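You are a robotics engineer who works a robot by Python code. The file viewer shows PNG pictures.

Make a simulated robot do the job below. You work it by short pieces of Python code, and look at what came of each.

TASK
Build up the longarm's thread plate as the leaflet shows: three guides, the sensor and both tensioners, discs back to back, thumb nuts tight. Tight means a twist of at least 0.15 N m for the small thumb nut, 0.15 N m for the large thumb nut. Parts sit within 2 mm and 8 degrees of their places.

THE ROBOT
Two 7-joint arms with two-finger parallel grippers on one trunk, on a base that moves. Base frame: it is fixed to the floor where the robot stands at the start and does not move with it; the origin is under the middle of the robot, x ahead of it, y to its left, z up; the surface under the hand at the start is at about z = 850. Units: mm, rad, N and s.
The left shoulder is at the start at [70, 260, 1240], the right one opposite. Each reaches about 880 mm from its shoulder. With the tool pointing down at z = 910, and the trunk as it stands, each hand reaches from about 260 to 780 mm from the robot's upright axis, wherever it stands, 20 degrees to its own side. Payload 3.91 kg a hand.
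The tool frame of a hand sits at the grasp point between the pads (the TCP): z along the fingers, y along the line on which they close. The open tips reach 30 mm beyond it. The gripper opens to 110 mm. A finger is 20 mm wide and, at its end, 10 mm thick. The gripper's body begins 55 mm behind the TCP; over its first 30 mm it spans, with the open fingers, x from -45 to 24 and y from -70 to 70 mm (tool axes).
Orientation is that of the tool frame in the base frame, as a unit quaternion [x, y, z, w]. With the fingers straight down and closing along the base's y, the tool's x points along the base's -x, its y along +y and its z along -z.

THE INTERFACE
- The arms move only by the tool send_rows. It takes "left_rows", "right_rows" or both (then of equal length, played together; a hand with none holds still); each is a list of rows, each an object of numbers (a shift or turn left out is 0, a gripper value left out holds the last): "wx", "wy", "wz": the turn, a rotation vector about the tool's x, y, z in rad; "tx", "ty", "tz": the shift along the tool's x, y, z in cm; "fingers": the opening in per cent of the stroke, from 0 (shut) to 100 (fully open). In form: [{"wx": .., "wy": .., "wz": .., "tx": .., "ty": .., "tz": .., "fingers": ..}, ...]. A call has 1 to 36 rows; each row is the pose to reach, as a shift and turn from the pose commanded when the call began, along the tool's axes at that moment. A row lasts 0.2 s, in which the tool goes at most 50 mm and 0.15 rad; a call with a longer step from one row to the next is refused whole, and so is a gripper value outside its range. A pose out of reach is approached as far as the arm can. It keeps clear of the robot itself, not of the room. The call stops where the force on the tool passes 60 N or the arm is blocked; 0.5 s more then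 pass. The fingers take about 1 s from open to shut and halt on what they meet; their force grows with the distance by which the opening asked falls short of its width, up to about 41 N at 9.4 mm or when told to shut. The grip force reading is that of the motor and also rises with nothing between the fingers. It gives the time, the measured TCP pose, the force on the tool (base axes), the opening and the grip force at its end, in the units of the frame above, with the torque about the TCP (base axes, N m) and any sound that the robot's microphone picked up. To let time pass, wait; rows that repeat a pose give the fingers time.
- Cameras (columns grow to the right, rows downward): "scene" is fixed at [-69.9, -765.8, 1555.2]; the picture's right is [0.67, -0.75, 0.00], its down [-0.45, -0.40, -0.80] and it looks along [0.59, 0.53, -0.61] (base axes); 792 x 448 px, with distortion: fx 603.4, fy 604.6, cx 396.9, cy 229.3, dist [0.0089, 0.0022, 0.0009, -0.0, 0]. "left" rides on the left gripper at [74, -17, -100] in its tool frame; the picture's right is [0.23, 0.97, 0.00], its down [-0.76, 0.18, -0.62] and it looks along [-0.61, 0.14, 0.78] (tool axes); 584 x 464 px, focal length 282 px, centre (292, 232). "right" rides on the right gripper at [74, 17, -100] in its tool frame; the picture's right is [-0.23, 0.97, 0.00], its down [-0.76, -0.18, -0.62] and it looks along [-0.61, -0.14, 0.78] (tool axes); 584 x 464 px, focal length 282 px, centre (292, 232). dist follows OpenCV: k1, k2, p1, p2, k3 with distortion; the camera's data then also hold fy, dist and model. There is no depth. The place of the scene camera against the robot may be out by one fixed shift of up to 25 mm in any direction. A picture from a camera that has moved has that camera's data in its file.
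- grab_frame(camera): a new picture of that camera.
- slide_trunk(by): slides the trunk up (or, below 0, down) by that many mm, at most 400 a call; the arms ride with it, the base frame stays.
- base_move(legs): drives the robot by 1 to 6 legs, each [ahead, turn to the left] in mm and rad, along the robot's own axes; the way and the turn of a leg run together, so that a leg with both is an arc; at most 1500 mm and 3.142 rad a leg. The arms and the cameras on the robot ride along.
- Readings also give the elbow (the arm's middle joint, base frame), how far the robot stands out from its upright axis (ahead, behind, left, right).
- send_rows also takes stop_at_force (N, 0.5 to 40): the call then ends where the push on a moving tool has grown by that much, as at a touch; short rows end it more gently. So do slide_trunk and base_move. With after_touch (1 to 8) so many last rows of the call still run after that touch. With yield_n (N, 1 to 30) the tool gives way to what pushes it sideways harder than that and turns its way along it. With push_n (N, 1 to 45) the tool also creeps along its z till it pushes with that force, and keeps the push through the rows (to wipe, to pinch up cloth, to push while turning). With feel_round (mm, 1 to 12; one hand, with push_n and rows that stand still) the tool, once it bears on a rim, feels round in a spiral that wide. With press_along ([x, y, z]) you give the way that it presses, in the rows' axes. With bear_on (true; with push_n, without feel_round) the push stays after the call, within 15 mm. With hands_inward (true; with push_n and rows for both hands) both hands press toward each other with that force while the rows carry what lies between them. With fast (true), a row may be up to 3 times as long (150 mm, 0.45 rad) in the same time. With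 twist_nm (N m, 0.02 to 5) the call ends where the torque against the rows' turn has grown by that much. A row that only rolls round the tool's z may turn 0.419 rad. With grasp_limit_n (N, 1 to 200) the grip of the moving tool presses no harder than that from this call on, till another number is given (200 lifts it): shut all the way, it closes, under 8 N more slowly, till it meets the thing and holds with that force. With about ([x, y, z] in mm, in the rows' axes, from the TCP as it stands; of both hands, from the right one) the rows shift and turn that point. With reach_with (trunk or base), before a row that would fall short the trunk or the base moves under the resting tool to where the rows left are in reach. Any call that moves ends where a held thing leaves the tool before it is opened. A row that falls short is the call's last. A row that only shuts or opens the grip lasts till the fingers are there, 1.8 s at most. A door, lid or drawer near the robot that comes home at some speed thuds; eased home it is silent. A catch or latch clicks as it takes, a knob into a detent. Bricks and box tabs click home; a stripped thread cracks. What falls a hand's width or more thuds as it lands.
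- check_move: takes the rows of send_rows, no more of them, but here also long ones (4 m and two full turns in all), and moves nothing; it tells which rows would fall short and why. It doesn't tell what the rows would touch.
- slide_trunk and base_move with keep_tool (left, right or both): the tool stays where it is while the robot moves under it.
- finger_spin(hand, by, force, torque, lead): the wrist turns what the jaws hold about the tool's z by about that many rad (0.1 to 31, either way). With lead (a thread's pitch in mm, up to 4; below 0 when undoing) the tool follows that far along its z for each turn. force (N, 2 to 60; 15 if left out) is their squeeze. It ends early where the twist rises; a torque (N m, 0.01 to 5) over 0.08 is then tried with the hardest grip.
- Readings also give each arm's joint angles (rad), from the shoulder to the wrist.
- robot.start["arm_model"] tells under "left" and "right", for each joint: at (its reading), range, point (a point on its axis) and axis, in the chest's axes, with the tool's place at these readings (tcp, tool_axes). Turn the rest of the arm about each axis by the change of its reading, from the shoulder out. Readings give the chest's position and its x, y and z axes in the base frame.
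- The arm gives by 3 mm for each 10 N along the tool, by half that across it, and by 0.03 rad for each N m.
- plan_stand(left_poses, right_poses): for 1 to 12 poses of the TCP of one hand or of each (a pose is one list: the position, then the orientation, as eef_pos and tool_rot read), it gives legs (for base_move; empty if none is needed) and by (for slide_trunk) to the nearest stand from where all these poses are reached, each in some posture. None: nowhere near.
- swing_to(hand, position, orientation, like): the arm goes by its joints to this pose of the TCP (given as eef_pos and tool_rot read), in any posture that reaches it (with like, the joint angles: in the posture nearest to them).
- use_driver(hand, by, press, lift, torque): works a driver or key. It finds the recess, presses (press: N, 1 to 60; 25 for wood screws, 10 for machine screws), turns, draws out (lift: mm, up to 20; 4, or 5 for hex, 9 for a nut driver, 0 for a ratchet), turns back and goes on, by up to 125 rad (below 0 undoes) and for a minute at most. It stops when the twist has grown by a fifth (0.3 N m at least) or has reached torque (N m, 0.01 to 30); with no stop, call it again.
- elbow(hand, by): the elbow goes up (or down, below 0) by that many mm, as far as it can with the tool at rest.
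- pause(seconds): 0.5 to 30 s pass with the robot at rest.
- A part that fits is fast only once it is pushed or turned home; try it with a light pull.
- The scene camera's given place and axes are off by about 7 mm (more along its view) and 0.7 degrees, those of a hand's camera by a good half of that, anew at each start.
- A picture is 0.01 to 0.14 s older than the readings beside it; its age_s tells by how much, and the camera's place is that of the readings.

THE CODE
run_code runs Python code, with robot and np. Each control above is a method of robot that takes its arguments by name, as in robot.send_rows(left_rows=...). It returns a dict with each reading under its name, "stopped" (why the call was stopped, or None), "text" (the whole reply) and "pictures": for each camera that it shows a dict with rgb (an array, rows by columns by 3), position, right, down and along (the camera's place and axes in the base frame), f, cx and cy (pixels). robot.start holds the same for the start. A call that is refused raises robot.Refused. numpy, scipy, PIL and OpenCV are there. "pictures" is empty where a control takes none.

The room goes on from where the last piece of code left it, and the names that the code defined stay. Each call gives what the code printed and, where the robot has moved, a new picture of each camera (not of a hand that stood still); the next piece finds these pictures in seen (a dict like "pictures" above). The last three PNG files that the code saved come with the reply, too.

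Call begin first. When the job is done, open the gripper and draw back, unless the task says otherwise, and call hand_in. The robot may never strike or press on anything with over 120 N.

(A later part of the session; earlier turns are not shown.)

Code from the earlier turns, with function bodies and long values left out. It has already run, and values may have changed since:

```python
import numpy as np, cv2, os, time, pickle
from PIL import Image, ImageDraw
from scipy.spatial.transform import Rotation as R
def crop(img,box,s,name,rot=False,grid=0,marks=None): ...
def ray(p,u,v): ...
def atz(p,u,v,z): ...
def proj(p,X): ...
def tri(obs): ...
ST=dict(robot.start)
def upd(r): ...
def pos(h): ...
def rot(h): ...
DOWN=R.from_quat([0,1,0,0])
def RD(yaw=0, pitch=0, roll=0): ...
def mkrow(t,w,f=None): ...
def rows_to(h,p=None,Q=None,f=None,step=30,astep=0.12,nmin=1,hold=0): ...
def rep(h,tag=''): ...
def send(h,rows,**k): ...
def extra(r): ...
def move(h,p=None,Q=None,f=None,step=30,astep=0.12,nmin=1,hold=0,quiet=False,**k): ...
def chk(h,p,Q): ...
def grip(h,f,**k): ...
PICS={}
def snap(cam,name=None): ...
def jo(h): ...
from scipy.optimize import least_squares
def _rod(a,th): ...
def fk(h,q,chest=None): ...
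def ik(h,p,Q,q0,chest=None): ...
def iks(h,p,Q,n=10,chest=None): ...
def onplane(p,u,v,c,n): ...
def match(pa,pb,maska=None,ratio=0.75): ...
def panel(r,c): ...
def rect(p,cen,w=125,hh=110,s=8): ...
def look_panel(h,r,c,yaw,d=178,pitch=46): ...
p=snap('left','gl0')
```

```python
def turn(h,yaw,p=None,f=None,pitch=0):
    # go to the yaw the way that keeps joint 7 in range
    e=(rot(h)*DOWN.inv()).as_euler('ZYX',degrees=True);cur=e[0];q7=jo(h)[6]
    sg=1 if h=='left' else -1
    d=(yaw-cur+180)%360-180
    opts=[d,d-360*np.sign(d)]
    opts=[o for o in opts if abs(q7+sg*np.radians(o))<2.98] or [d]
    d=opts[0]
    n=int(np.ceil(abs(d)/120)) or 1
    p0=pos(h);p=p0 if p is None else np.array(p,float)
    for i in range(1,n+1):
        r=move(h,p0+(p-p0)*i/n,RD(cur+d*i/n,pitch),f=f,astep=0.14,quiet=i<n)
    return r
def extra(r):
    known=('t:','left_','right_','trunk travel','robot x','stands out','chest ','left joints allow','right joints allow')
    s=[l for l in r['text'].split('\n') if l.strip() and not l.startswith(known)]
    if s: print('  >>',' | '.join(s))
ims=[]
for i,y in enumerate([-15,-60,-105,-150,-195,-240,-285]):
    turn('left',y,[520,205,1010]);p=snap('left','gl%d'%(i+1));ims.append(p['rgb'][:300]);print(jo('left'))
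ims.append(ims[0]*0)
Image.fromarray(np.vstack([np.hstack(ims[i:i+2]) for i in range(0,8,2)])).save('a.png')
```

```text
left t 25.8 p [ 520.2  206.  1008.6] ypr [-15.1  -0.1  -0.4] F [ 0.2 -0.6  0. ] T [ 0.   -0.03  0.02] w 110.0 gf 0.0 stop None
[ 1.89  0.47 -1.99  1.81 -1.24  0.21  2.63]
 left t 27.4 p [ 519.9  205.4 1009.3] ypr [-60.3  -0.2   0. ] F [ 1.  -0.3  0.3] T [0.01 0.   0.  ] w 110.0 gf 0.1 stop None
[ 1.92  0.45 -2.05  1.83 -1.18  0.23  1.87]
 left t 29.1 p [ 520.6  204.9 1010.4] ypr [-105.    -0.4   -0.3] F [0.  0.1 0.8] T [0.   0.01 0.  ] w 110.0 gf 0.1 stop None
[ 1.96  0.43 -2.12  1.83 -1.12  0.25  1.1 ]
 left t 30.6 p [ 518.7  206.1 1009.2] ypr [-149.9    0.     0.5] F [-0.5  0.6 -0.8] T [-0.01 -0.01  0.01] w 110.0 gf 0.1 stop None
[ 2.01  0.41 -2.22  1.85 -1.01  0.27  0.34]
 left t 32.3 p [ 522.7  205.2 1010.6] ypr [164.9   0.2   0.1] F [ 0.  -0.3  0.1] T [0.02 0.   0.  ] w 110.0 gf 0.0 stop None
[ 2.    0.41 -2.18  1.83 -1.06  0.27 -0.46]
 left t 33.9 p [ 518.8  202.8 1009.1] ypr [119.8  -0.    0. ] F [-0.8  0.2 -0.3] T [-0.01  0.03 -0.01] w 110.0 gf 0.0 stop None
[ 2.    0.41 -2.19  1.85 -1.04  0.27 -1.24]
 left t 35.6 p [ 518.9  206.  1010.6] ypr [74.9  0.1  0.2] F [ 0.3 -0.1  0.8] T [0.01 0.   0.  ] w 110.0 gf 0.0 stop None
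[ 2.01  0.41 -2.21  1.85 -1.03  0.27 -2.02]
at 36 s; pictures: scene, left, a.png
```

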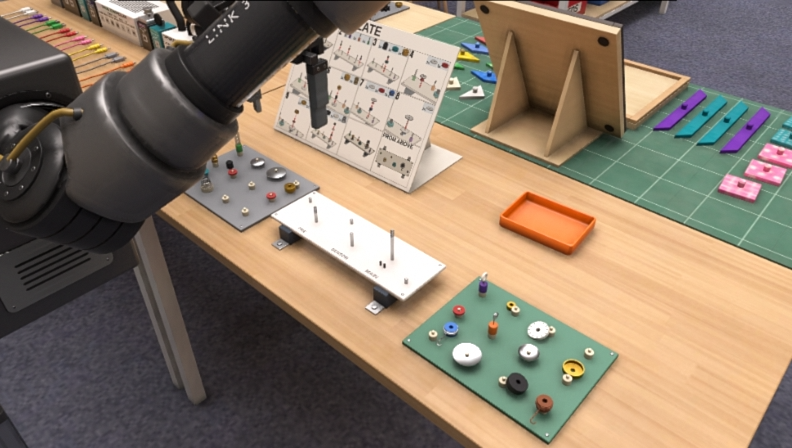

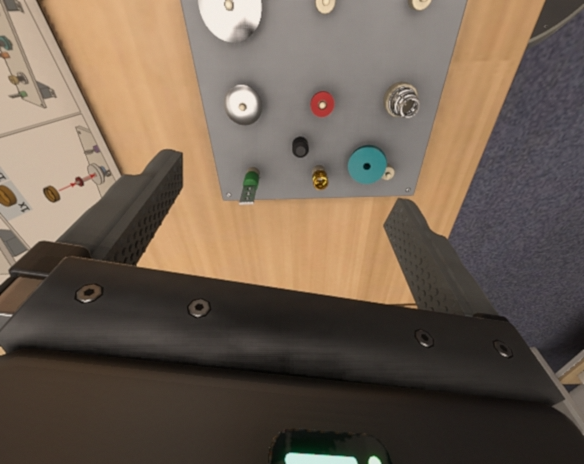

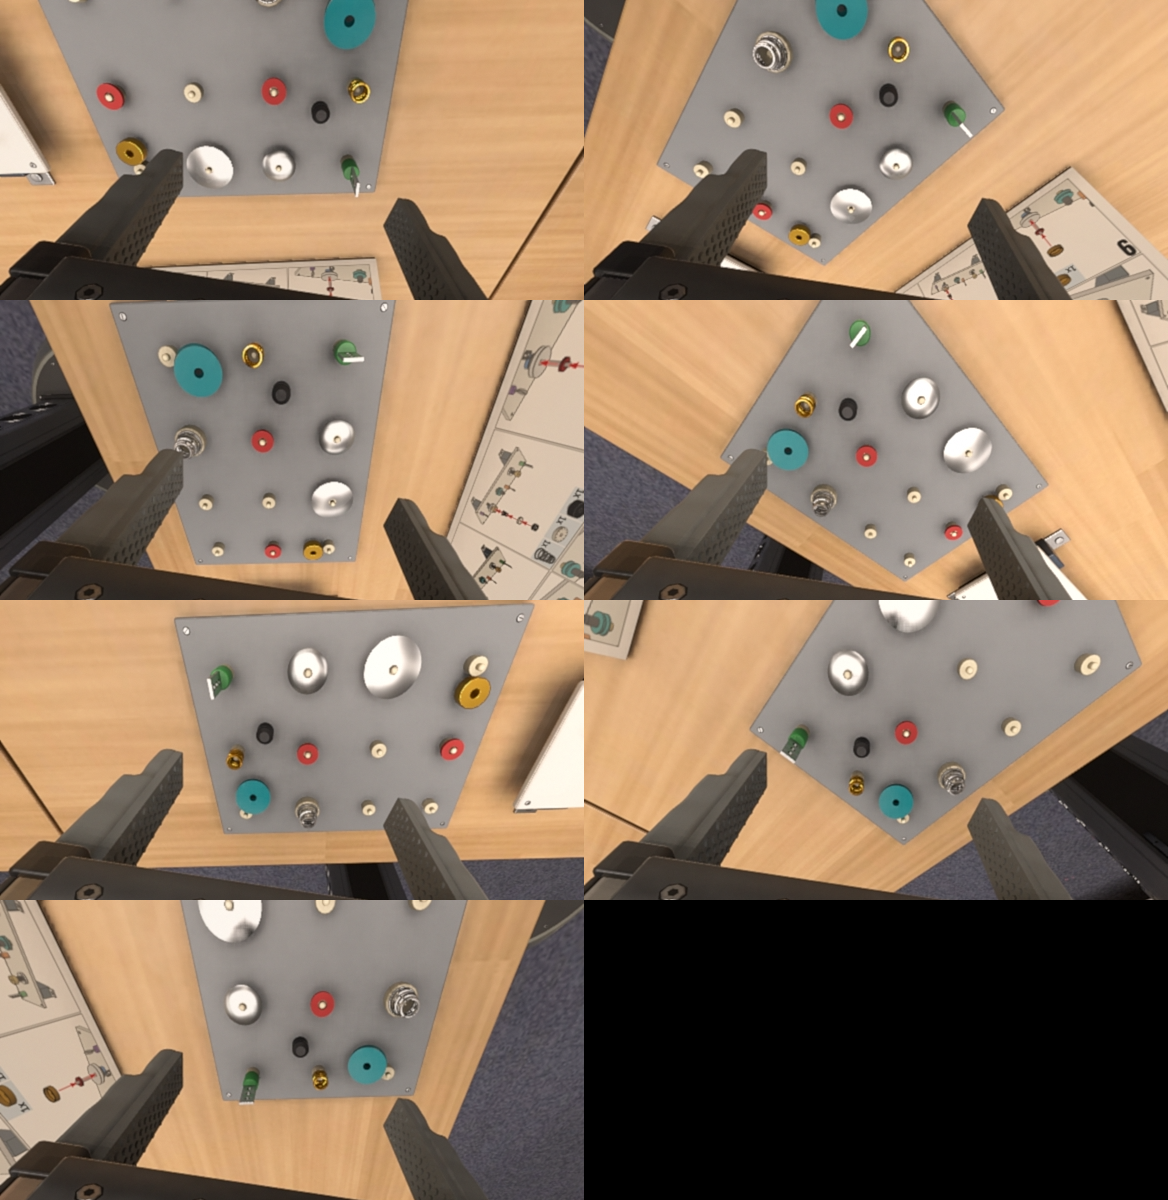

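```python
ims=[]
C=np.array([520,215,865.])
for i,(y,pt,d) in enumerate([(75,28,130),(120,-18,130),(165,-20,120),(165,25,100),(-150,25,120),(-105,28,120),(-105,-15,110),(-150,0,70)]):
    Q=RD(y,pt);tcp=C-Q.apply([0,0,d])
    q,e,m=ik('left',tcp,Q,jo('left'))
    tips=np.array([tcp+Q.apply([x,yy,30]) for x in(-10,10) for yy in(-65,65)])
    if e>2 or tips[:,2].min()<925:
        if e<=2: tcp[2]+=925-tips[:,2].min()
        else: print('skip',y,pt,e);continue
    move('left',tcp,Q);p=snap('left','gl%d'%(i+8));ims.append(p['rgb'][:300])
while len(ims)<8: ims.append(ims[0]*0)
Image.fromarray(np.vstack([np.hstack(ims[i:i+2]) for i in range(0,8,2)])).save('a.png')
```

```text
left t 37.2 p [506.4 155.5 980.4] ypr [75.5 27.8 -0.2] F [0.6 0.  0.8] T [ 0.02  0.   -0.01] w 110.0 gf 0.1 stop None
 left t 39.8 p [497.7 251.  988.1] ypr [119.9 -18.1  -0.2] F [-0.2 -1.  -1.1] T [0.   0.03 0.01] w 110.0 gf 0.1 stop None
 left t 41.6 p [482.4 225.1 977.3] ypr [165.2 -19.8  -0.1] F [-0.5  0.1  0.6] T [0.03 0.01 0.  ] w 110.0 gf 0.0 stop None
 left t 43.7 p [559.4 204.6 955.8] ypr [164.7  25.    0.2] F [ 0.2  0.3 -0.3] T [-0.04  0.   -0.01] w 110.0 gf 0.1 stop None
 left t 45.7 p [564.  240.4 973.7] ypr [-149.9   24.7   -0.3] F [-0.2  0.1  0.4] T [ 0.   -0.01  0.03] w 110.0 gf 0.1 stop None
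 left t 47.6 p [536.3 269.5 971.7] ypr [-104.9   28.1    0.5] F [-0.2  0.7  0. ] T [-0.01  0.02  0.  ] w 110.0 gf 0.0 stop None
 left t 49.5 p [511.  187.  973.5] ypr [-105.1  -14.8   -0.4] F [ 0.6 -0.6 -1.1] T [-0.04  0.02  0.01] w 110.0 gf 0.1 stop None
 left t 51.3 p [518.9 215.5 954.4] ypr [-150.2    0.1    0.1] F [ 0.  -0.4  0.2] T [-0.02  0.02 -0.02] w 110.0 gf 0.1 stop None
at 51 s; pictures: scene, left, a.png
```

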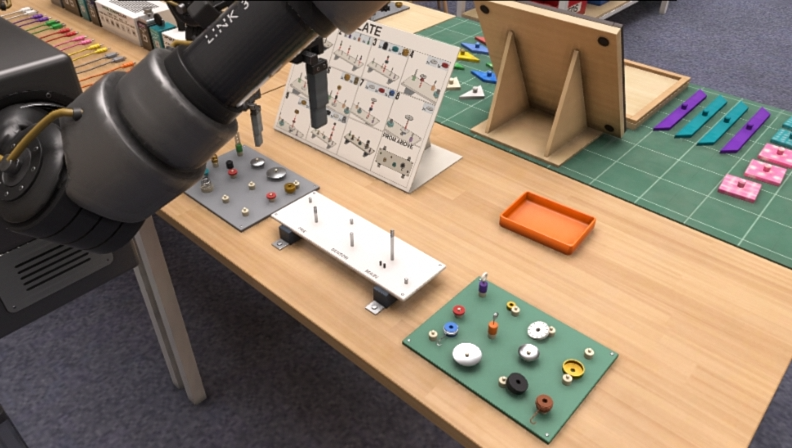

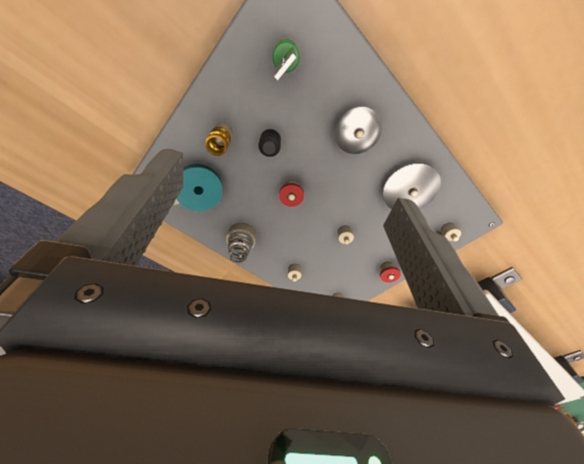

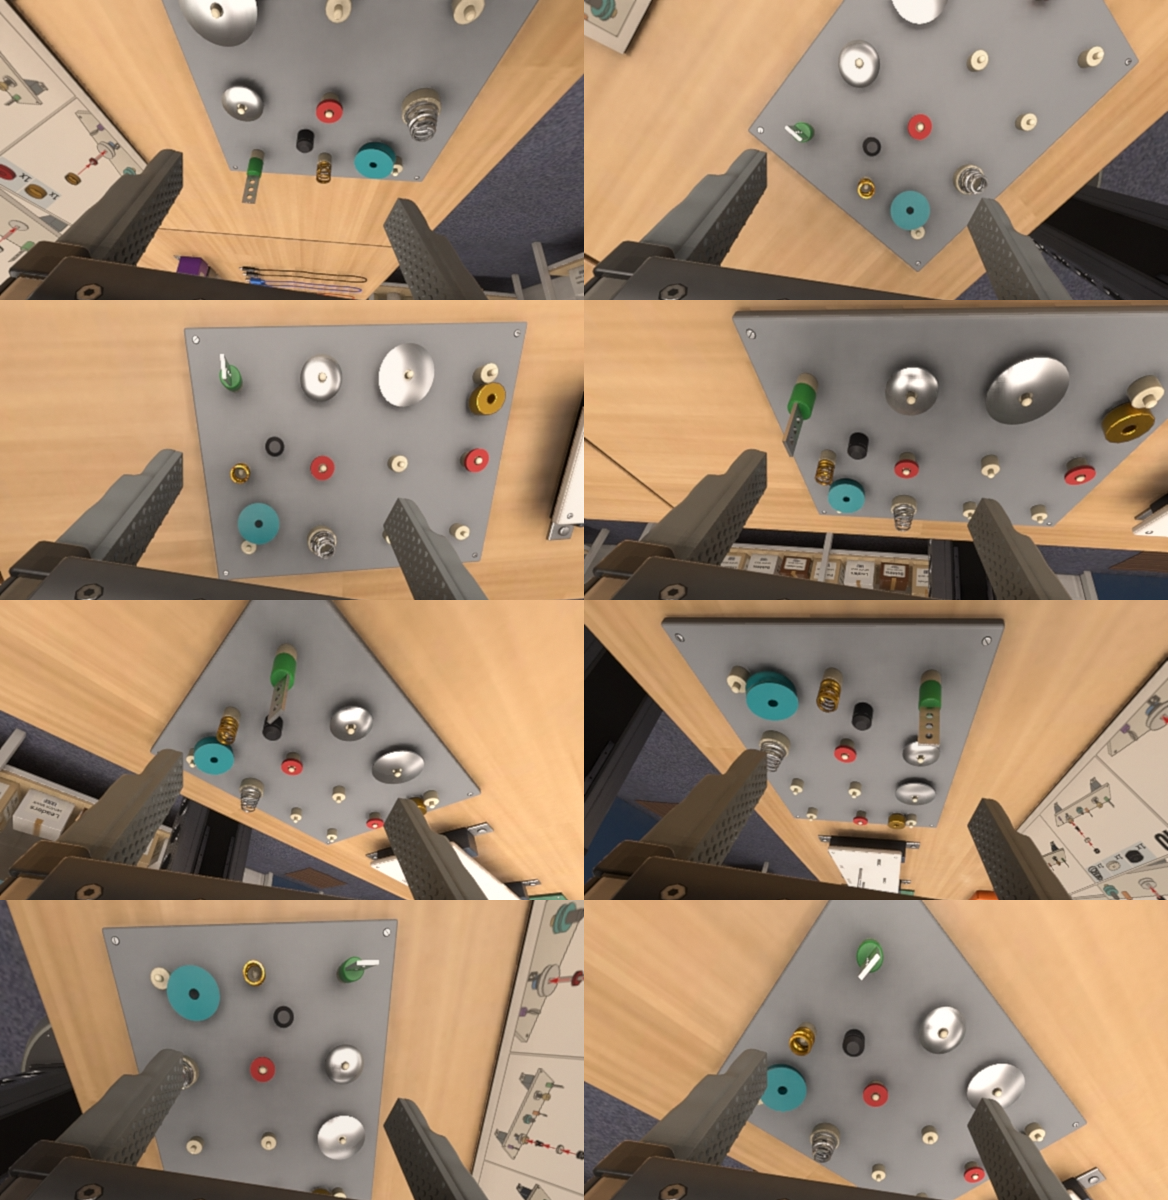

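```python
lib3 = r'''
CAL={'left':np.zeros(6),'right':np.zeros(6),'scene':np.zeros(6)}
def cal(p,c=None):
    c=CAL[p['cam']] if c is None else c
    M=np.array([p['right'],p['down'],p['along']]).T
    U,_,Vt=np.linalg.svd(M);M=U@Vt
    M2=M@cv2.Rodrigues(np.array(c[3:6],float))[0]
    q=dict(p);q['position']=np.array(p['position'])+M@c[:3];q['right'],q['down'],q['along']=M2.T
    return q
def score(rgb,kind):
    r,g,b=[rgb[...,i].astype(np.float32) for i in range(3)];s=r+g+b+30
    if kind=='red': return (r-g)/s
    if kind=='teal': return (b+g-2*r)/s
    if kind=='dark': return -np.log(s)
    if kind=='bright': return s
    if kind=='cream': return (r-b)/s
    if kind=='creamg': return (r-g)/s
    if kind=='green': return (2*g-r-b)/s
    if kind=='blue': return (b-g)/s
def blob(p,X,rad,kind,frac=0.5,up=4,win=1.7):
    uv=proj(p,X);z=(X-p['position'])@p['along']
    if z<30: return None
    dist=np.linalg.norm(X-p['position']);rp=rad*p['f']/z*dist/z
    w=int(rp*win+3);u0,v0=int(round(uv[0]))-w,int(round(uv[1]))-w
    H,W=p['rgb'].shape[:2]
    if uv[0]-rp<1 or uv[1]-rp<1 or uv[0]+rp>W-2 or uv[1]+rp>H-2: return None
    u1,v1=min(W,u0+2*w+1),min(H,v0+2*w+1);u0=max(u0,0);v0=max(v0,0)
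    s=score(cv2.resize(p['rgb'][v0:v1,u0:u1],None,fx=up,fy=up,interpolation=cv2.INTER_CUBIC),kind)
    s=cv2.GaussianBlur(s,(0,0),up*0.4)
    yy,xx=np.mgrid[:s.shape[0],:s.shape[1]];rr=np.hypot((xx+.5)/up-.5+u0-uv[0],(yy+.5)/up-.5+v0-uv[1])
    fg=np.percentile(s[rr<rp*0.9],80);bg=np.median(s[rr>rp*1.25])
    m=(s>bg+(fg-bg)*frac).astype(np.uint8)
    n,lab,st,ce=cv2.connectedComponentsWithStats(m)
    if n<2: return None
    k=1+np.argmax([((lab==i)&(rr<rp)).sum() for i in range(1,n)])
    x,y,ww,hh,a=st[k]
    if x==0 or y==0 or x+ww==m.shape[1] or y+hh==m.shape[0]: return None
    hull=cv2.convexHull(np.argwhere(lab==k)[:,::-1].astype(np.int32));M=cv2.moments(hull)
    if M['m00']<5: return None
    return np.array([(M['m10']/M['m00']+.5)/up-.5+u0,(M['m01']/M['m00']+.5)/up-.5+v0])
def fingermask(h):
    m=np.zeros((464,584),np.uint8)
    if h=='left': poly=[(0,270),(20,245),(118,172),(160,146),(187,148),(187,195),(150,258),(400,282),(380,230),(394,194),(416,196),(455,235),(500,310),(584,330),(584,464),(0,464)]
    else: poly=[(0,400),(85,325),(150,250),(188,203),(208,204),(220,230),(192,318),(455,275),(410,195),(410,154),(440,154),(485,188),(560,250),(584,260),(584,464),(0,464)]
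    cv2.fillPoly(m,[np.array(poly)],1);return m
FM={h:cv2.distanceTransform(1-fingermask(h),cv2.DIST_L2,3) for h in('left','right')}
def detect(names,feats):
    obs=[]
    for n in names:
        p=cal(PICS[n])
        for k,(X,rad,kind) in feats.items():
            uv=blob(p,np.array(X,float),rad,kind)
            if uv is None: continue
            rp=rad*p['f']/((X-p['position'])@p['along'])
            if p['cam']!='scene' and FM[p['cam']][int(uv[1]),int(uv[0])]<rp*1.2: continue
            obs.append((n,k,uv))
    return obs
def bundle(obs,feats,cams,sig=(5,0.012),perpose=None):
    ks=sorted({o[1] for o in obs});ns=sorted({o[0] for o in obs})
    x0=np.r_[np.concatenate([CAL[c] for c in cams]+[np.zeros(0)]),np.concatenate([feats[k][0] for k in ks])]
    nc=6*len(cams);npt=3*len(ks)
    if perpose: x0=np.r_[x0,np.zeros(6*len(ns))]
    by={n:([ks.index(o[1]) for o in obs if o[0]==n],np.array([o[2] for o in obs if o[0]==n])) for n in ns}
    def f(x):
        cc=dict(CAL);cc.update({c:x[6*i:6*i+6] for i,c in enumerate(cams)});X=x[nc:nc+npt].reshape(-1,3);r=[]
        for j,n in enumerate(ns):
            p=PICS[n];c=cc[p['cam']]
            if perpose and p['cam']!='scene': c=c+x[nc+npt+6*j:nc+npt+6*j+6]
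            r.append((proj(cal(p,c),X[by[n][0]])-by[n][1]).ravel())
        for c in cams: r.append(0.3*cc[c]/np.r_[[sig[0]*(5 if c=='scene' else 1)]*3,[sig[1]]*3])
        if perpose: r.append((0.25*x[nc+npt:].reshape(-1,6)/np.r_[[perpose[0]]*3,[perpose[1]]*3]).ravel())
        return np.concatenate(r)
    s=least_squares(f,x0,loss='soft_l1',f_scale=0.5,x_scale='jac')
    X=s.x[nc:nc+npt].reshape(-1,3);res=f(s.x);i=0;out={}
    for n in ns:
        m=len(by[n][0]);out[n]=res[i:i+2*m].reshape(-1,2);i+=2*m
    return {c:s.x[6*i:6*i+6] for i,c in enumerate(cams)},dict(zip(ks,X)),out,(dict(zip(ns,s.x[nc+npt:].reshape(-1,6))) if perpose else None)
'''
open('lib3.py','w').write(lib3); exec(lib3)
a,b=PICS['gl5'],PICS['gl3']
init=dict(feltA=((307.5,154),(262.5,141),9,'red'),feltB=((452.5,149),(273,251),9,'red'),teal=((253,197),(198,71),16,'teal'),cap=((264.5,133),(281,92),8,'dark'),pegA=((378.5,151),(268.5,202),7,'cream'),pegB=((369,210),(205.5,204),7,'cream'),pegC=((431,208),(217.5,251.5),7,'cream'))
FG={}
for k,(ua,ub,rad,kind) in init.items():
    X,e=tri([(a,*ua),(b,*ub)]);FG[k]=[X,rad,kind];print(k,X,e)
names=['gl%d'%i for i in range(16) if 'gl%d'%i in PICS]
for it in range(2):
    obs=detect(names,FG);c,X,res,_=bundle(obs,FG,['left'])
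    CAL.update(c)
    for k in X: FG[k][0]=X[k]
    print(len(obs),c['left'][:3],np.degrees(c['left'][3:]))
for k in X: print(k,X[k])
for n in res: print(n,len(res[n]),res[n].mean(0),res[n].std(0))
```

```text
feltA [494.94 191.74 874.01] [array([0.3, 0.3]), array([ 0.3, -0.3])]
feltB [494.28  64.34 872.09] [array([0.2, 0.3]), array([ 0.1, -0.2])]
teal [452.71 245.2  874.2 ] [array([0.2, 0.2]), array([ 0.3, -0.3])]
cap [512.7  228.28 868.62] [array([0.5, 0.6]), array([ 0.6, -0.7])]
pegA [494.42 128.85 871.06] [array([0.1, 0.1]), array([ 0.1, -0.1])]
pegB [431.57 128.86 871.71] [array([0.1, 0.2]), array([ 0.1, -0.2])]
pegC [431.57  65.85 872.08] [array([0.4, 0.6]), array([ 0.4, -0.5])]
80 [-0.84 -1.17  2.82] [ 0.08  0.44 -0.22]
80 [-0.89 -1.57  2.61] [-0.02  0.47 -0.26]
cap [512.4  227.61 864.63]
feltA [494.97 191.15 869.85]
feltB [495.36  64.35 869.55]
pegA [495.27 127.64 863.91]
pegB [432.4  127.64 864.45]
pegC [433.24  65.   864.39]
teal [451.28 244.42 867.77]
gl0 4 [-0.35  0.06] [0.24 0.24]
gl1 4 [0.75 0.98] [0.12 0.18]
gl10 5 [-0.2  -0.19] [0.2  0.22]
gl11 6 [ 0.51 -0.12] [0.18 0.17]
gl12 6 [-1.    0.23] [0.33 0.3 ]
gl13 6 [ 0.2  -0.17] [0.21 0.32]
gl14 5 [ 1.25 -0.27] [0.25 0.24]
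gl15 3 [-0.19  1.21] [0.07 0.26]
gl2 4 [-0.49 -0.26] [0.11 0.17]
gl3 7 [-0.01 -0.53] [0.32 0.26]
gl4 6 [-0.99  1.16] [0.35 0.22]
gl5 6 [ 0.34 -0.18] [0.07 0.2 ]
gl6 6 [1.11 0.34] [0.25 0.26]
gl7 3 [-0.22 -0.32] [0.06 0.13]
gl8 3 [-0.61 -0.2 ] [0.15 0.22]
gl9 6 [-0.33  0.01] [0.47 0.24]
at 51 s; pictures: none, as the robot has not moved
```

```python
obs=detect(names,FG);c,X,res,pp=bundle(obs,FG,['left'],perpose=(0.5,0.002))
CAL.update(c)
for k in X: FG[k][0]=X[k];print(k,X[k])
print(c['left'][:3],np.degrees(c['left'][3:]),np.concatenate(list(res.values())).std(0))
A=np.array(list(pp.values()));print(A[:,:3].std(0),np.degrees(A[:,3:].std(0)))
turn('left',165,[500,170,960])
rec=[];cmd=np.zeros(3)
def tipworld(p):
    # where the tool point 60 mm ahead of the TCP is, by reading and by picture
    PICS['tmp']=p;ob=detect(['tmp'],FG);Xs=np.array([FG[o[1]][0] for o in ob]);uv=np.array([o[2] for o in ob])
    s=least_squares(lambda x:np.r_[(proj(cal(p,CAL['left']+x),Xs)-uv).ravel(),0.2*x/np.r_[[1]*3,[0.003]*3]],np.zeros(6),x_scale=[1,1,1,.005,.005,.005])
    T=p['tp']+R.from_quat(p['tq']).apply([0,0,85]);q0=cal(p);q1=cal(p,CAL['left']+s.x)
    M0=np.array([q0['right'],q0['down'],q0['along']]);M1=np.array([q1['right'],q1['down'],q1['along']])
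    return T,M1.T@(M0@(T-q0['position']))+q1['position'],len(ob)
R0=rot('left')
for d in [(0,0,0),(0,0,0),(1,0,0),(1,0,0),(1,0,0),(-1,0,0),(-1,0,0),(-1,0,0),(0,1,0),(0,1,0),(0,-1,0),(0,-1,0),(0,0,-1),(0,0,-1),(0,0,2),(10,0,0),(-10,0,0),(0,10,0),(0,-10,0)]:
    d=np.array(d,float);cmd+=d
    send('left',[mkrow(R0.inv().apply(d),[0,0,0])]*2);p=snap('left');T,V,n=tipworld(p)
    print(cmd,'TCP',pos('left')-cmd,'read',T-cmd,'vis',V-cmd,n,'fk',fk('left',jo('left'))[0]-cmd,ST['chest position'],ST['robot x, y, heading'])
```

```text
cap [512.66 227.77 864.2 ]
feltA [494.81 191.46 869.36]
feltB [493.97  64.61 869.32]
pegA [494.42 127.99 863.8 ]
pegB [431.06 128.46 863.78]
pegC [430.65  65.22 863.62]
teal [451.73 245.46 867.21]
[-0.07 -1.65  2.45] [-0.02  0.06  0.23] [0.1  0.14]
[0.35 0.24 0.3 ] [0.06 0.06 0.03]
 left t 53.0 p [502.5 169.8 958.8] ypr [165.2  -0.2  -0.3] F [-0.3 -0.8  0.9] T [-0.04 -0.02  0.01] w 110.0 gf 0.0 stop None
[0. 0. 0.] TCP [502.7 169.6 958.5] read [503.1  170.06 873.5 ] vis [502.78 169.59 875.2 ] 5 fk [502.98 169.59 958.37] [1.0, 0.9, 1245.8] [-2.2, 3.3, 0.001]
[0. 0. 0.] TCP [502.6 169.6 958.5] read [502.98 169.89 873.5 ] vis [502.66 169.45 875.26] 5 fk [502.98 169.59 958.37] [1.0, 0.9, 1245.8] [-2.2, 3.3, 0.001]
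[1. 0. 0.] TCP [502.5 169.6 959. ] read [502.88 169.89 874.  ] vis [501.87 170.33 874.46] 5 fk [502.55 171.19 957.28] [1.0, 1.0, 1245.8] [-2.2, 3.3, 0.001]
[2. 0. 0.] TCP [502.5 169.2 958.6] read [502.88 169.49 873.6 ] vis [503.13 170.46 874.41] 5 fk [502.17 169.47 958.62] [1.0, 1.0, 1245.8] [-2.2, 3.3, 0.001]
[3. 0. 0.] TCP [500.8 169.8 957.1] read [501.03 170.28 872.1 ] vis [500.19 171.36 872.83] 5 fk [502.33 170.42 957.55] [1.0, 1.0, 1245.7] [-2.2, 3.3, 0.001]
[2. 0. 0.] TCP [500.5 168.8 958.5] read [500.88 169.09 873.5 ] vis [500.95 169.3  874.26] 5 fk [501.86 170.54 956.97] [1.0, 0.9, 1245.8] [-2.2, 3.3, 0.001]
[1. 0. 0.] TCP [501.8 168.7 958.9] read [502.18 168.99 873.9 ] vis [501.57 169.81 874.68] 5 fk [501.8  169.63 957.62] [1.0, 0.9, 1245.8] [-2.2, 3.3, 0.001]
[0. 0. 0.] TCP [501.8 169.3 959. ] read [502.18 169.59 874.  ] vis [501.92 170.46 874.78] 5 fk [501.43 169.32 957.76] [1.0, 1.0, 1245.8] [-2.2, 3.3, 0.001]
[0. 1. 0.] TCP [501.3 167.6 958.9] read [501.68 167.89 873.9 ] vis [502.75 167.75 874.95] 5 fk [501.22 168.85 957.67] [1.0, 0.9, 1245.8] [-2.2, 3.3, 0.001]
[0. 2. 0.] TCP [501.3 168.6 958.4] read [501.68 168.89 873.4 ] vis [501.24 169.99 873.79] 5 fk [501.47 169.37 957.34] [1.0, 0.9, 1245.8] [-2.2, 3.3, 0.001]
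[0. 1. 0.] TCP [500.6 167.4 959.5] read [501.   167.86 874.5 ] vis [500.88 167.37 874.54] 5 fk [501.55 167.97 958.93] [1.0, 0.8, 1245.8] [-2.2, 3.3, 0.001]
[0. 0. 0.] TCP [500.7 168.5 959.5] read [501.08 168.79 874.5 ] vis [500.86 168.32 874.6 ] 5 fk [501.55 169.04 958.91] [1.0, 0.9, 1245.8] [-2.2, 3.3, 0.001]
[ 0.  0. -1.] TCP [501.5 168.  958.4] read [501.71 168.32 873.4 ] vis [501.56 168.32 874.68] 5 fk [501.66 169.99 958.23] [1.0, 1.0, 1245.7] [-2.2, 3.3, 0.001]
[ 0.  0. -2.] TCP [500.8 168.8 959.5] read [501.01 169.12 874.5 ] vis [500.69 169.26 875.48] 5 fk [502.1  168.92 958.48] [1.0, 1.0, 1245.7] [-2.2, 3.3, 0.001]
[0. 0. 0.] TCP [501.7 167.8 959.3] read [502.08 168.09 874.3 ] vis [501.83 168.34 874.39] 5 fk [502.64 168.68 958.  ] [0.9, 1.0, 1245.8] [-2.2, 3.3, 0.001]
[10.  0.  0.] TCP [501.6 168.7 958.9] read [501.81 169.02 873.9 ] vis [501.65 169.18 874.39] 6 fk [502.46 170.15 959.  ] [1.2, 0.9, 1245.7] [-2.2, 3.3, 0.001]
[0. 0. 0.] TCP [501.3 169.6 959.8] read [501.68 169.89 874.8 ] vis [502.11 169.48 875.96] 5 fk [501.67 169.45 958.58] [0.7, 1.1, 1245.8] [-2.2, 3.3, 0.001]
[ 0. 10.  0.] TCP [501.1 169.5 959.1] read [501.5  169.96 874.1 ] vis [501.29 170.55 874.87] 6 fk [501.83 169.66 958.29] [1.2, 0.4, 1245.7] [-2.2, 3.3, 0.001]
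[0. 0. 0.] TCP [502.4 169.2 960.2] read [502.63 169.68 875.2 ] vis [502.77 169.53 875.32] 5 fk [503.28 170.33 958.87] [1.0, 1.0, 1245.8] [-2.2, 3.3, 0.001]
at 64 s; pictures: scene, left
```

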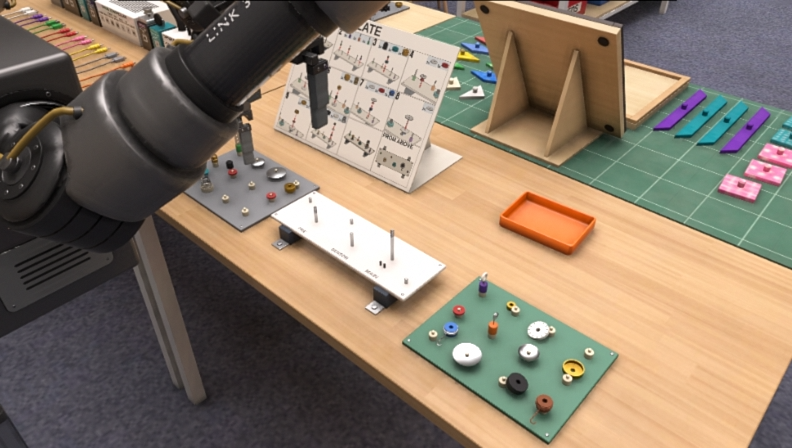

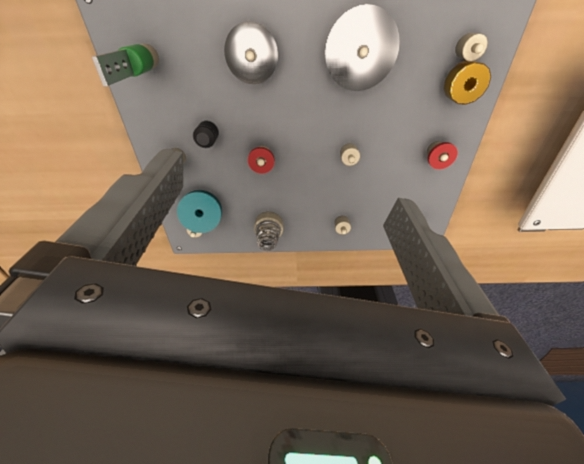

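```python
move('left',[480,260,1080],RD(165))
move('right',[420,-230,1150],RD(-40));print(jo('right'))
move('right',[490,-380,1080],RD(-100));print(jo('right'))
turn('right',-165,[485,-500,1010]);print(jo('right'))
p=snap('right','gr0')
crop(p['rgb'],(80,0,520,300),3,'a.png')
```

```text
left t 65.7 p [ 478.3  260.9 1079.1] ypr [165.2  -0.    0.2] F [-0.2 -0.3 -1.1] T [ 0.01 -0.01 -0.01] w 110.0 gf 0.1 stop None
 right t 67.6 p [ 421.4 -230.4 1149.6] ypr [-40.1   0.1   0. ] F [-0.2 -0.1 -0.1] T [-0.02 -0.01  0.02] w 110.3 gf 0.0 stop None
[ 2.3   0.6  -1.95  2.21 -1.26  0.5  -2.44]
 right t 69.9 p [ 494.2 -378.9 1075.5] ypr [-99.7  -0.1  -0.2] F [-0.4 -0.9  0.1] T [ 0.    0.01 -0.02] w 110.3 gf 0.1 stop None
[ 2.2   0.82 -2.23  1.89 -1.27  0.34 -2.  ]
 right t 72.4 p [ 481.9 -500.5 1013.5] ypr [-165.2   -0.4   -0.2] F [ 0.3 -0.1 -0.3] T [ 0.01  0.   -0.02] w 110.3 gf 0.0 stop None
[ 2.1   1.04 -2.29  1.7  -1.28  0.23 -1.24]
at 72 s; pictures: scene, right, left, a.png
```

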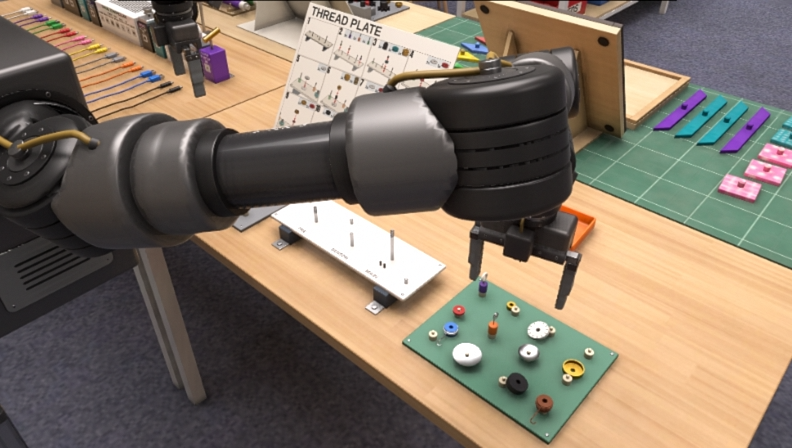

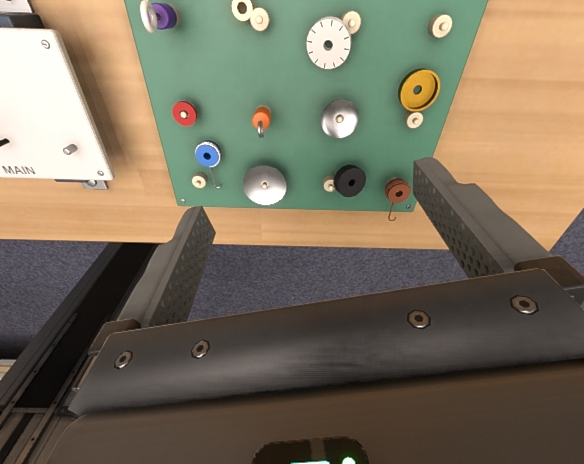

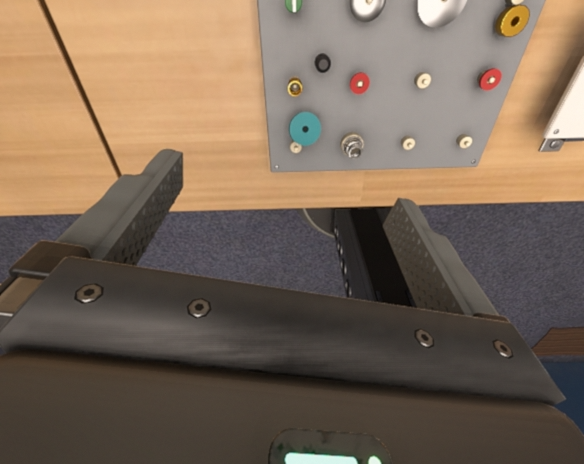

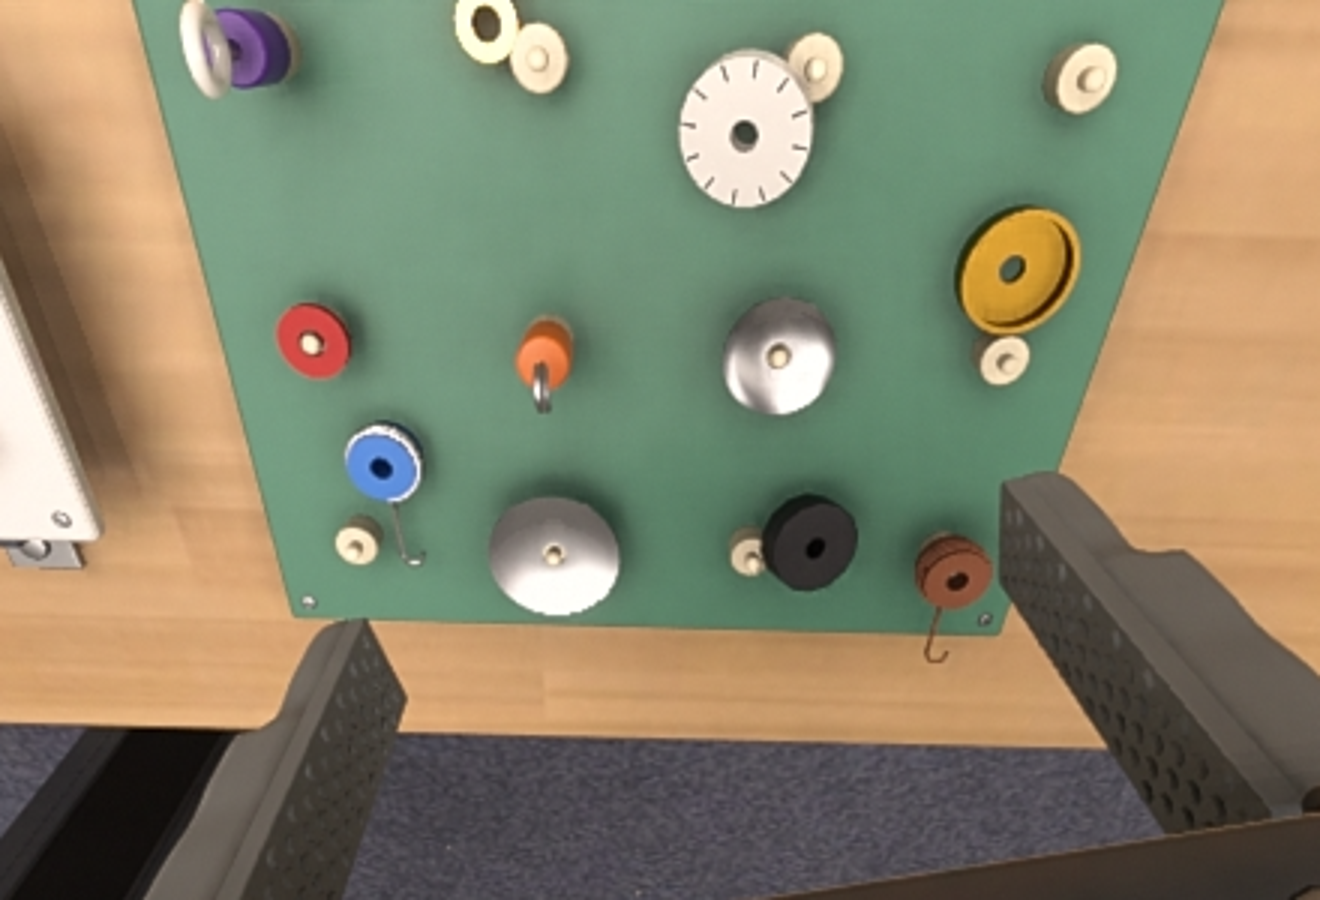

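```python
ims=[]
C=np.array([490,-490,865.])
k=1
for i,(y,pt,d) in enumerate([(-120,0,140),(-75,0,140),(-75,25,115),(-120,25,115),(-165,28,105),(-165,-18,115),(150,0,130),(105,0,140),(105,28,120),(60,0,140),(20,0,130),(20,25,120)]):
    Q=RD(y,pt);tcp=C-Q.apply([0,0,d])
    tips=np.array([tcp+Q.apply([x,yy,30]) for x in(-10,10) for yy in(-65,65)])
    if tips[:,2].min()<925: tcp[2]+=925-tips[:,2].min()
    q,e,m=ik('right',tcp,Q,jo('right'))
    if e>2: print('skip',y,pt,e);continue
    move('right',tcp,Q);p=snap('right','gr%d'%k);k+=1;ims.append(p['rgb'][:300])
while len(ims)<12: ims.append(ims[0]*0)
Image.fromarray(np.vstack([np.hstack(ims[i:i+2]) for i in range(0,6,2)])).save('a.png')
Image.fromarray(np.vstack([np.hstack(ims[i:i+2]) for i in range(6,12,2)])).save('b.png')
print(jo('right'))
```

```text
right t 74.2 p [ 490.1 -489.5 1004.7] ypr [-119.7    0.2    0. ] F [-0.9  0.2 -0.3] T [-0.01  0.    0.  ] w 110.3 gf 0.0 stop None
 right t 76.0 p [ 490.5 -489.7 1004.6] ypr [-75.1  -0.   -0.2] F [ 0.3  0.4 -0.5] T [-0.01 -0.01 -0.01] w 110.3 gf 0.0 stop None
 right t 77.3 p [ 476.9 -442.   968. ] ypr [-75.1  25.    0.1] F [ 0.4  0.2 -0.2] T [0.   0.01 0.02] w 110.3 gf 0.0 stop None
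 right t 79.1 p [ 513.7 -449.7  970.3] ypr [-120.4   25.     0.4] F [ 0.3 -0.5 -0.5] T [ 0.01 -0.01 -0.01] w 110.3 gf 0.1 stop None
skip -165 28 30.66516669673586
 right t 81.4 p [ 455.9 -500.7  975.8] ypr [-164.8  -17.9   -0.3] F [0.  0.  1.1] T [-0.02  0.02 -0.04] w 110.3 gf 0.1 stop None
 right t 83.4 p [ 490.1 -489.1  994. ] ypr [149.9  -0.1   0.3] F [0.2 0.6 0.8] T [-0.01  0.02  0.02] w 110.3 gf 0.1 stop None
 right t 85.3 p [ 489.7 -491.  1004.1] ypr [105.1  -0.1   0.2] F [-0.2  0.  -0.9] T [-0.02  0.02  0.04] w 110.3 gf 0.1 stop None
 right t 87.0 p [ 505.2 -542.8  973. ] ypr [105.1  28.4  -0.4] F [-0.3 -0.1 -0.2] T [ 0.02  0.   -0.02] w 110.3 gf 0.0 stop None
 right t 89.0 p [ 488.5 -489.8 1004.4] ypr [60.  -0.3 -0.3] F [ 0.5  0.  -0.8] T [-0.01 -0.04 -0.01] w 110.3 gf 0.0 stop None
 right t 90.6 p [ 491.7 -490.7  992.4] ypr [20.3 -0.3  0.1] F [ 0.2  0.2 -0.3] T [-0.03 -0.01 -0.01] w 110.3 gf 0.2 stop None
 right t 91.9 p [ 439.6 -507.1  975.1] ypr [19.8 25.2  0.3] F [-0.8 -0.4  0.2] T [0.02 0.01 0.01] w 110.3 gf 0.1 stop None
[ 1.92  1.51 -2.07  2.01 -0.99 -0.1   1.69]
at 92 s; pictures: scene, right, a.png, b.png
```

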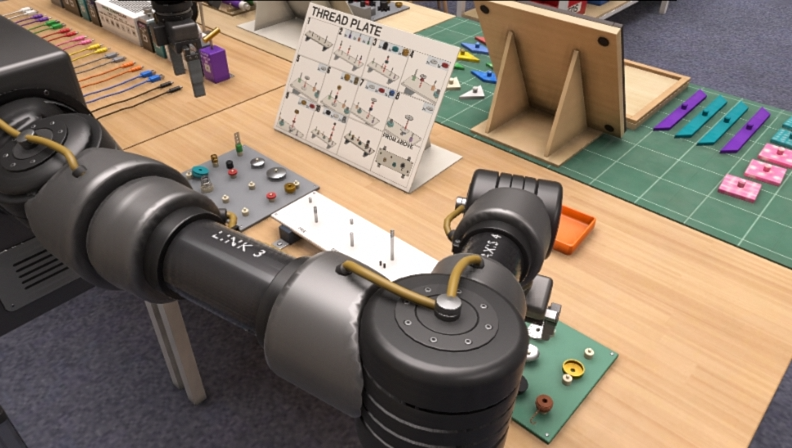

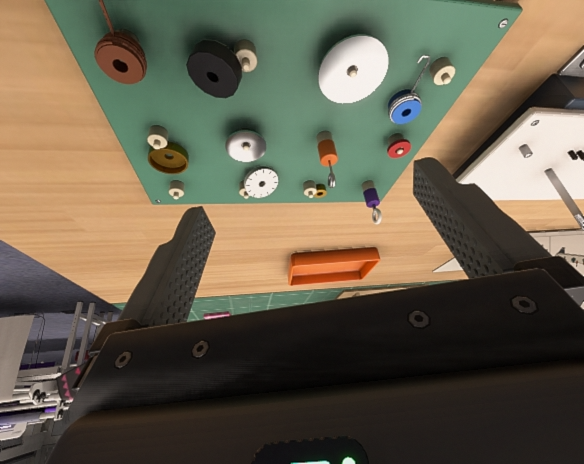

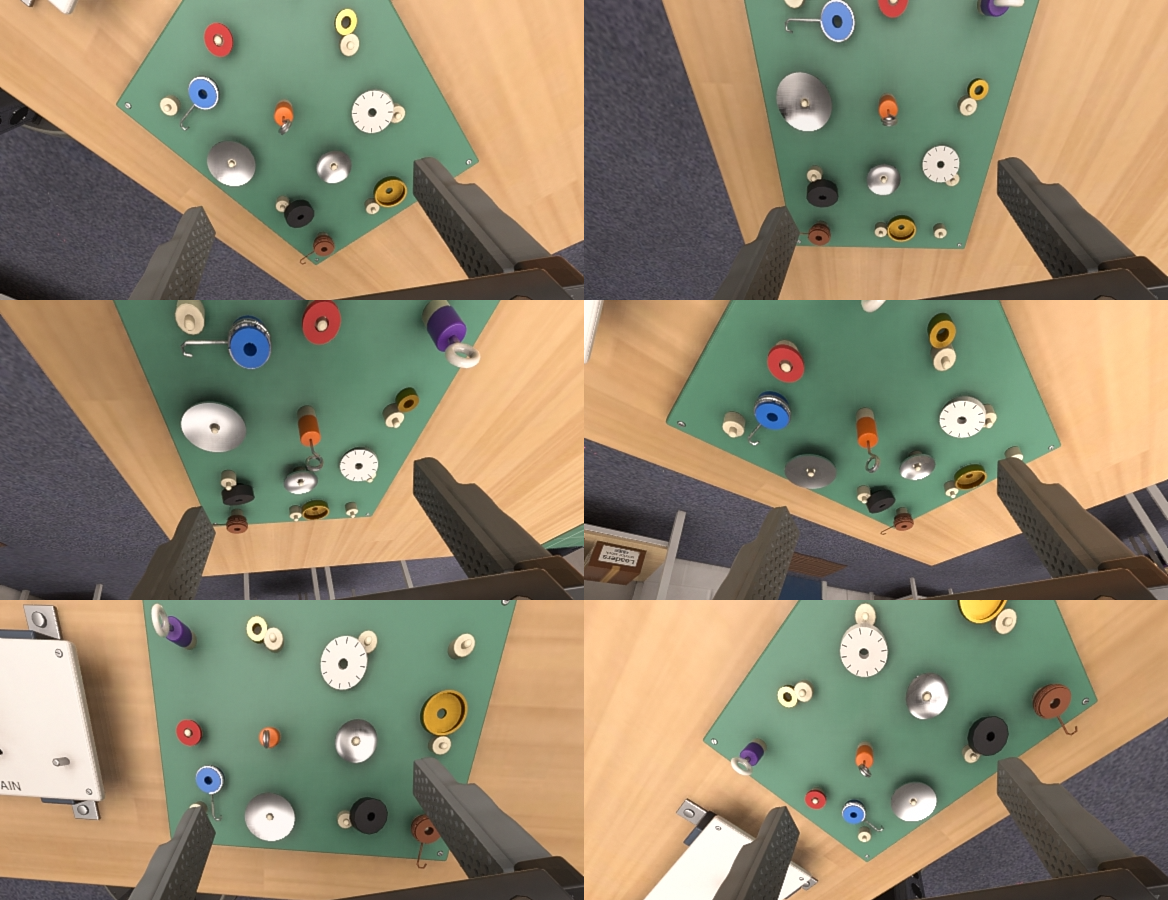

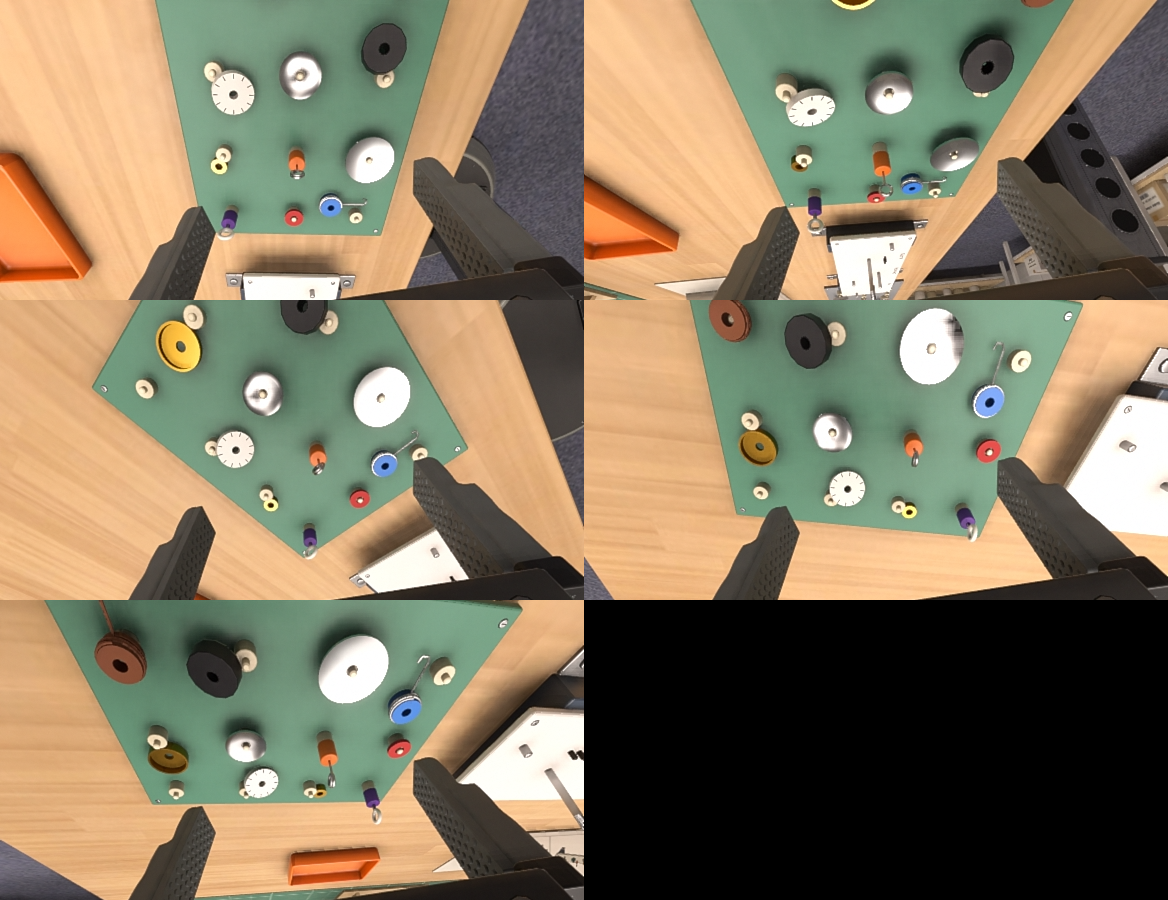

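```python
move('right',[470,-440,1050],RD(20,0))
ims=[];k=0
for (x,y,z,yaw,pt) in [(480,-260,1040,60,0),(480,-180,1030,105,0),(480,-110,1020,150,0),(475,-110,1010,-165,0),(475,-190,1020,-165,0),(480,-270,1020,-165,0),(480,-250,1030,-120,0),(480,-150,1020,-75,0),(440,-190,1020,-40,20)]:
    Q=RD(yaw,pt);tcp=np.array([x,y,z],float)
    q,e,m=ik('right',tcp,Q,jo('right'))
    if e>2: print('skip',yaw,pt,e);continue
    move('right',tcp,Q);p=snap('right','pr%d'%k);k+=1;ims.append(p['rgb'][:300])
while len(ims)<10: ims.append(ims[0]*0)
Image.fromarray(np.vstack([np.hstack(ims[i:i+2]) for i in range(0,6,2)])).save('a.png')
Image.fromarray(np.vstack([np.hstack(ims[i:i+2]) for i in range(6,10,2)])).save('b.png')
print(jo('right'))
```

```text
right t 94.0 p [ 471.8 -441.  1048.6] ypr [19.9  0.1  0.1] F [ 0.7  0.2 -0.2] T [0.03 0.02 0.03] w 110.3 gf 0.1 stop None
 right t 96.7 p [ 481.6 -260.  1039.8] ypr [60.2 -0.3 -0.1] F [-0.8  0.2 -0.3] T [ 0.01 -0.02 -0.02] w 110.3 gf 0.0 stop None
 right t 99.0 p [ 479.7 -178.  1030.7] ypr [104.4   0.2  -0. ] F [-0.5  0.4  0.4] T [ 0.02  0.02 -0.01] w 110.3 gf 0.0 stop None
 right t 100.7 p [ 479.  -110.  1021.2] ypr [150.6   0.1   0.3] F [-1.  -1.1 -0.2] T [ 0.01 -0.01  0.03] w 110.3 gf 0.1 stop None
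 right t 102.6 p [ 474.7 -110.2 1009.2] ypr [-165.1   -0.5   -0.2] F [ 0.1 -0.4  0.1] T [0.02 0.01 0.02] w 110.3 gf 0.1 stop None
 right t 103.6 p [ 473.7 -191.9 1023. ] ypr [-165.2    0.4    0.1] F [ 0.5  0.4 -0.9] T [-0.01  0.01  0.02] w 110.3 gf 0.0 stop None
 right t 104.8 p [ 479.5 -268.6 1016.7] ypr [-164.7   -0.2   -0.3] F [-0.4  0.2  0.3] T [ 0.01  0.01 -0.01] w 110.3 gf 0.0 stop None
 right t 106.7 p [ 483.7 -249.7 1030.1] ypr [-120.     0.2    0.3] F [-0.4  0.  -0.8] T [ 0.01  0.   -0.01] w 110.3 gf 0.2 stop None
 right t 108.6 p [ 477.4 -149.4 1019. ] ypr [-75.3  -0.1  -0.5] F [-0.5 -0.3 -0.8] T [-0.02  0.01 -0.01] w 110.3 gf 0.0 stop None
 right t 110.3 p [ 441.6 -193.3 1021.2] ypr [-40.2  20.2   0.1] F [ 0.1  0.3 -0.2] T [ 0.02 -0.03  0.02] w 110.3 gf 0.0 stop None
[ 2.09  0.2  -2.21  2.3  -1.17 -0.09 -2.05]
at 110 s; pictures: scene, right, a.png, b.png
```

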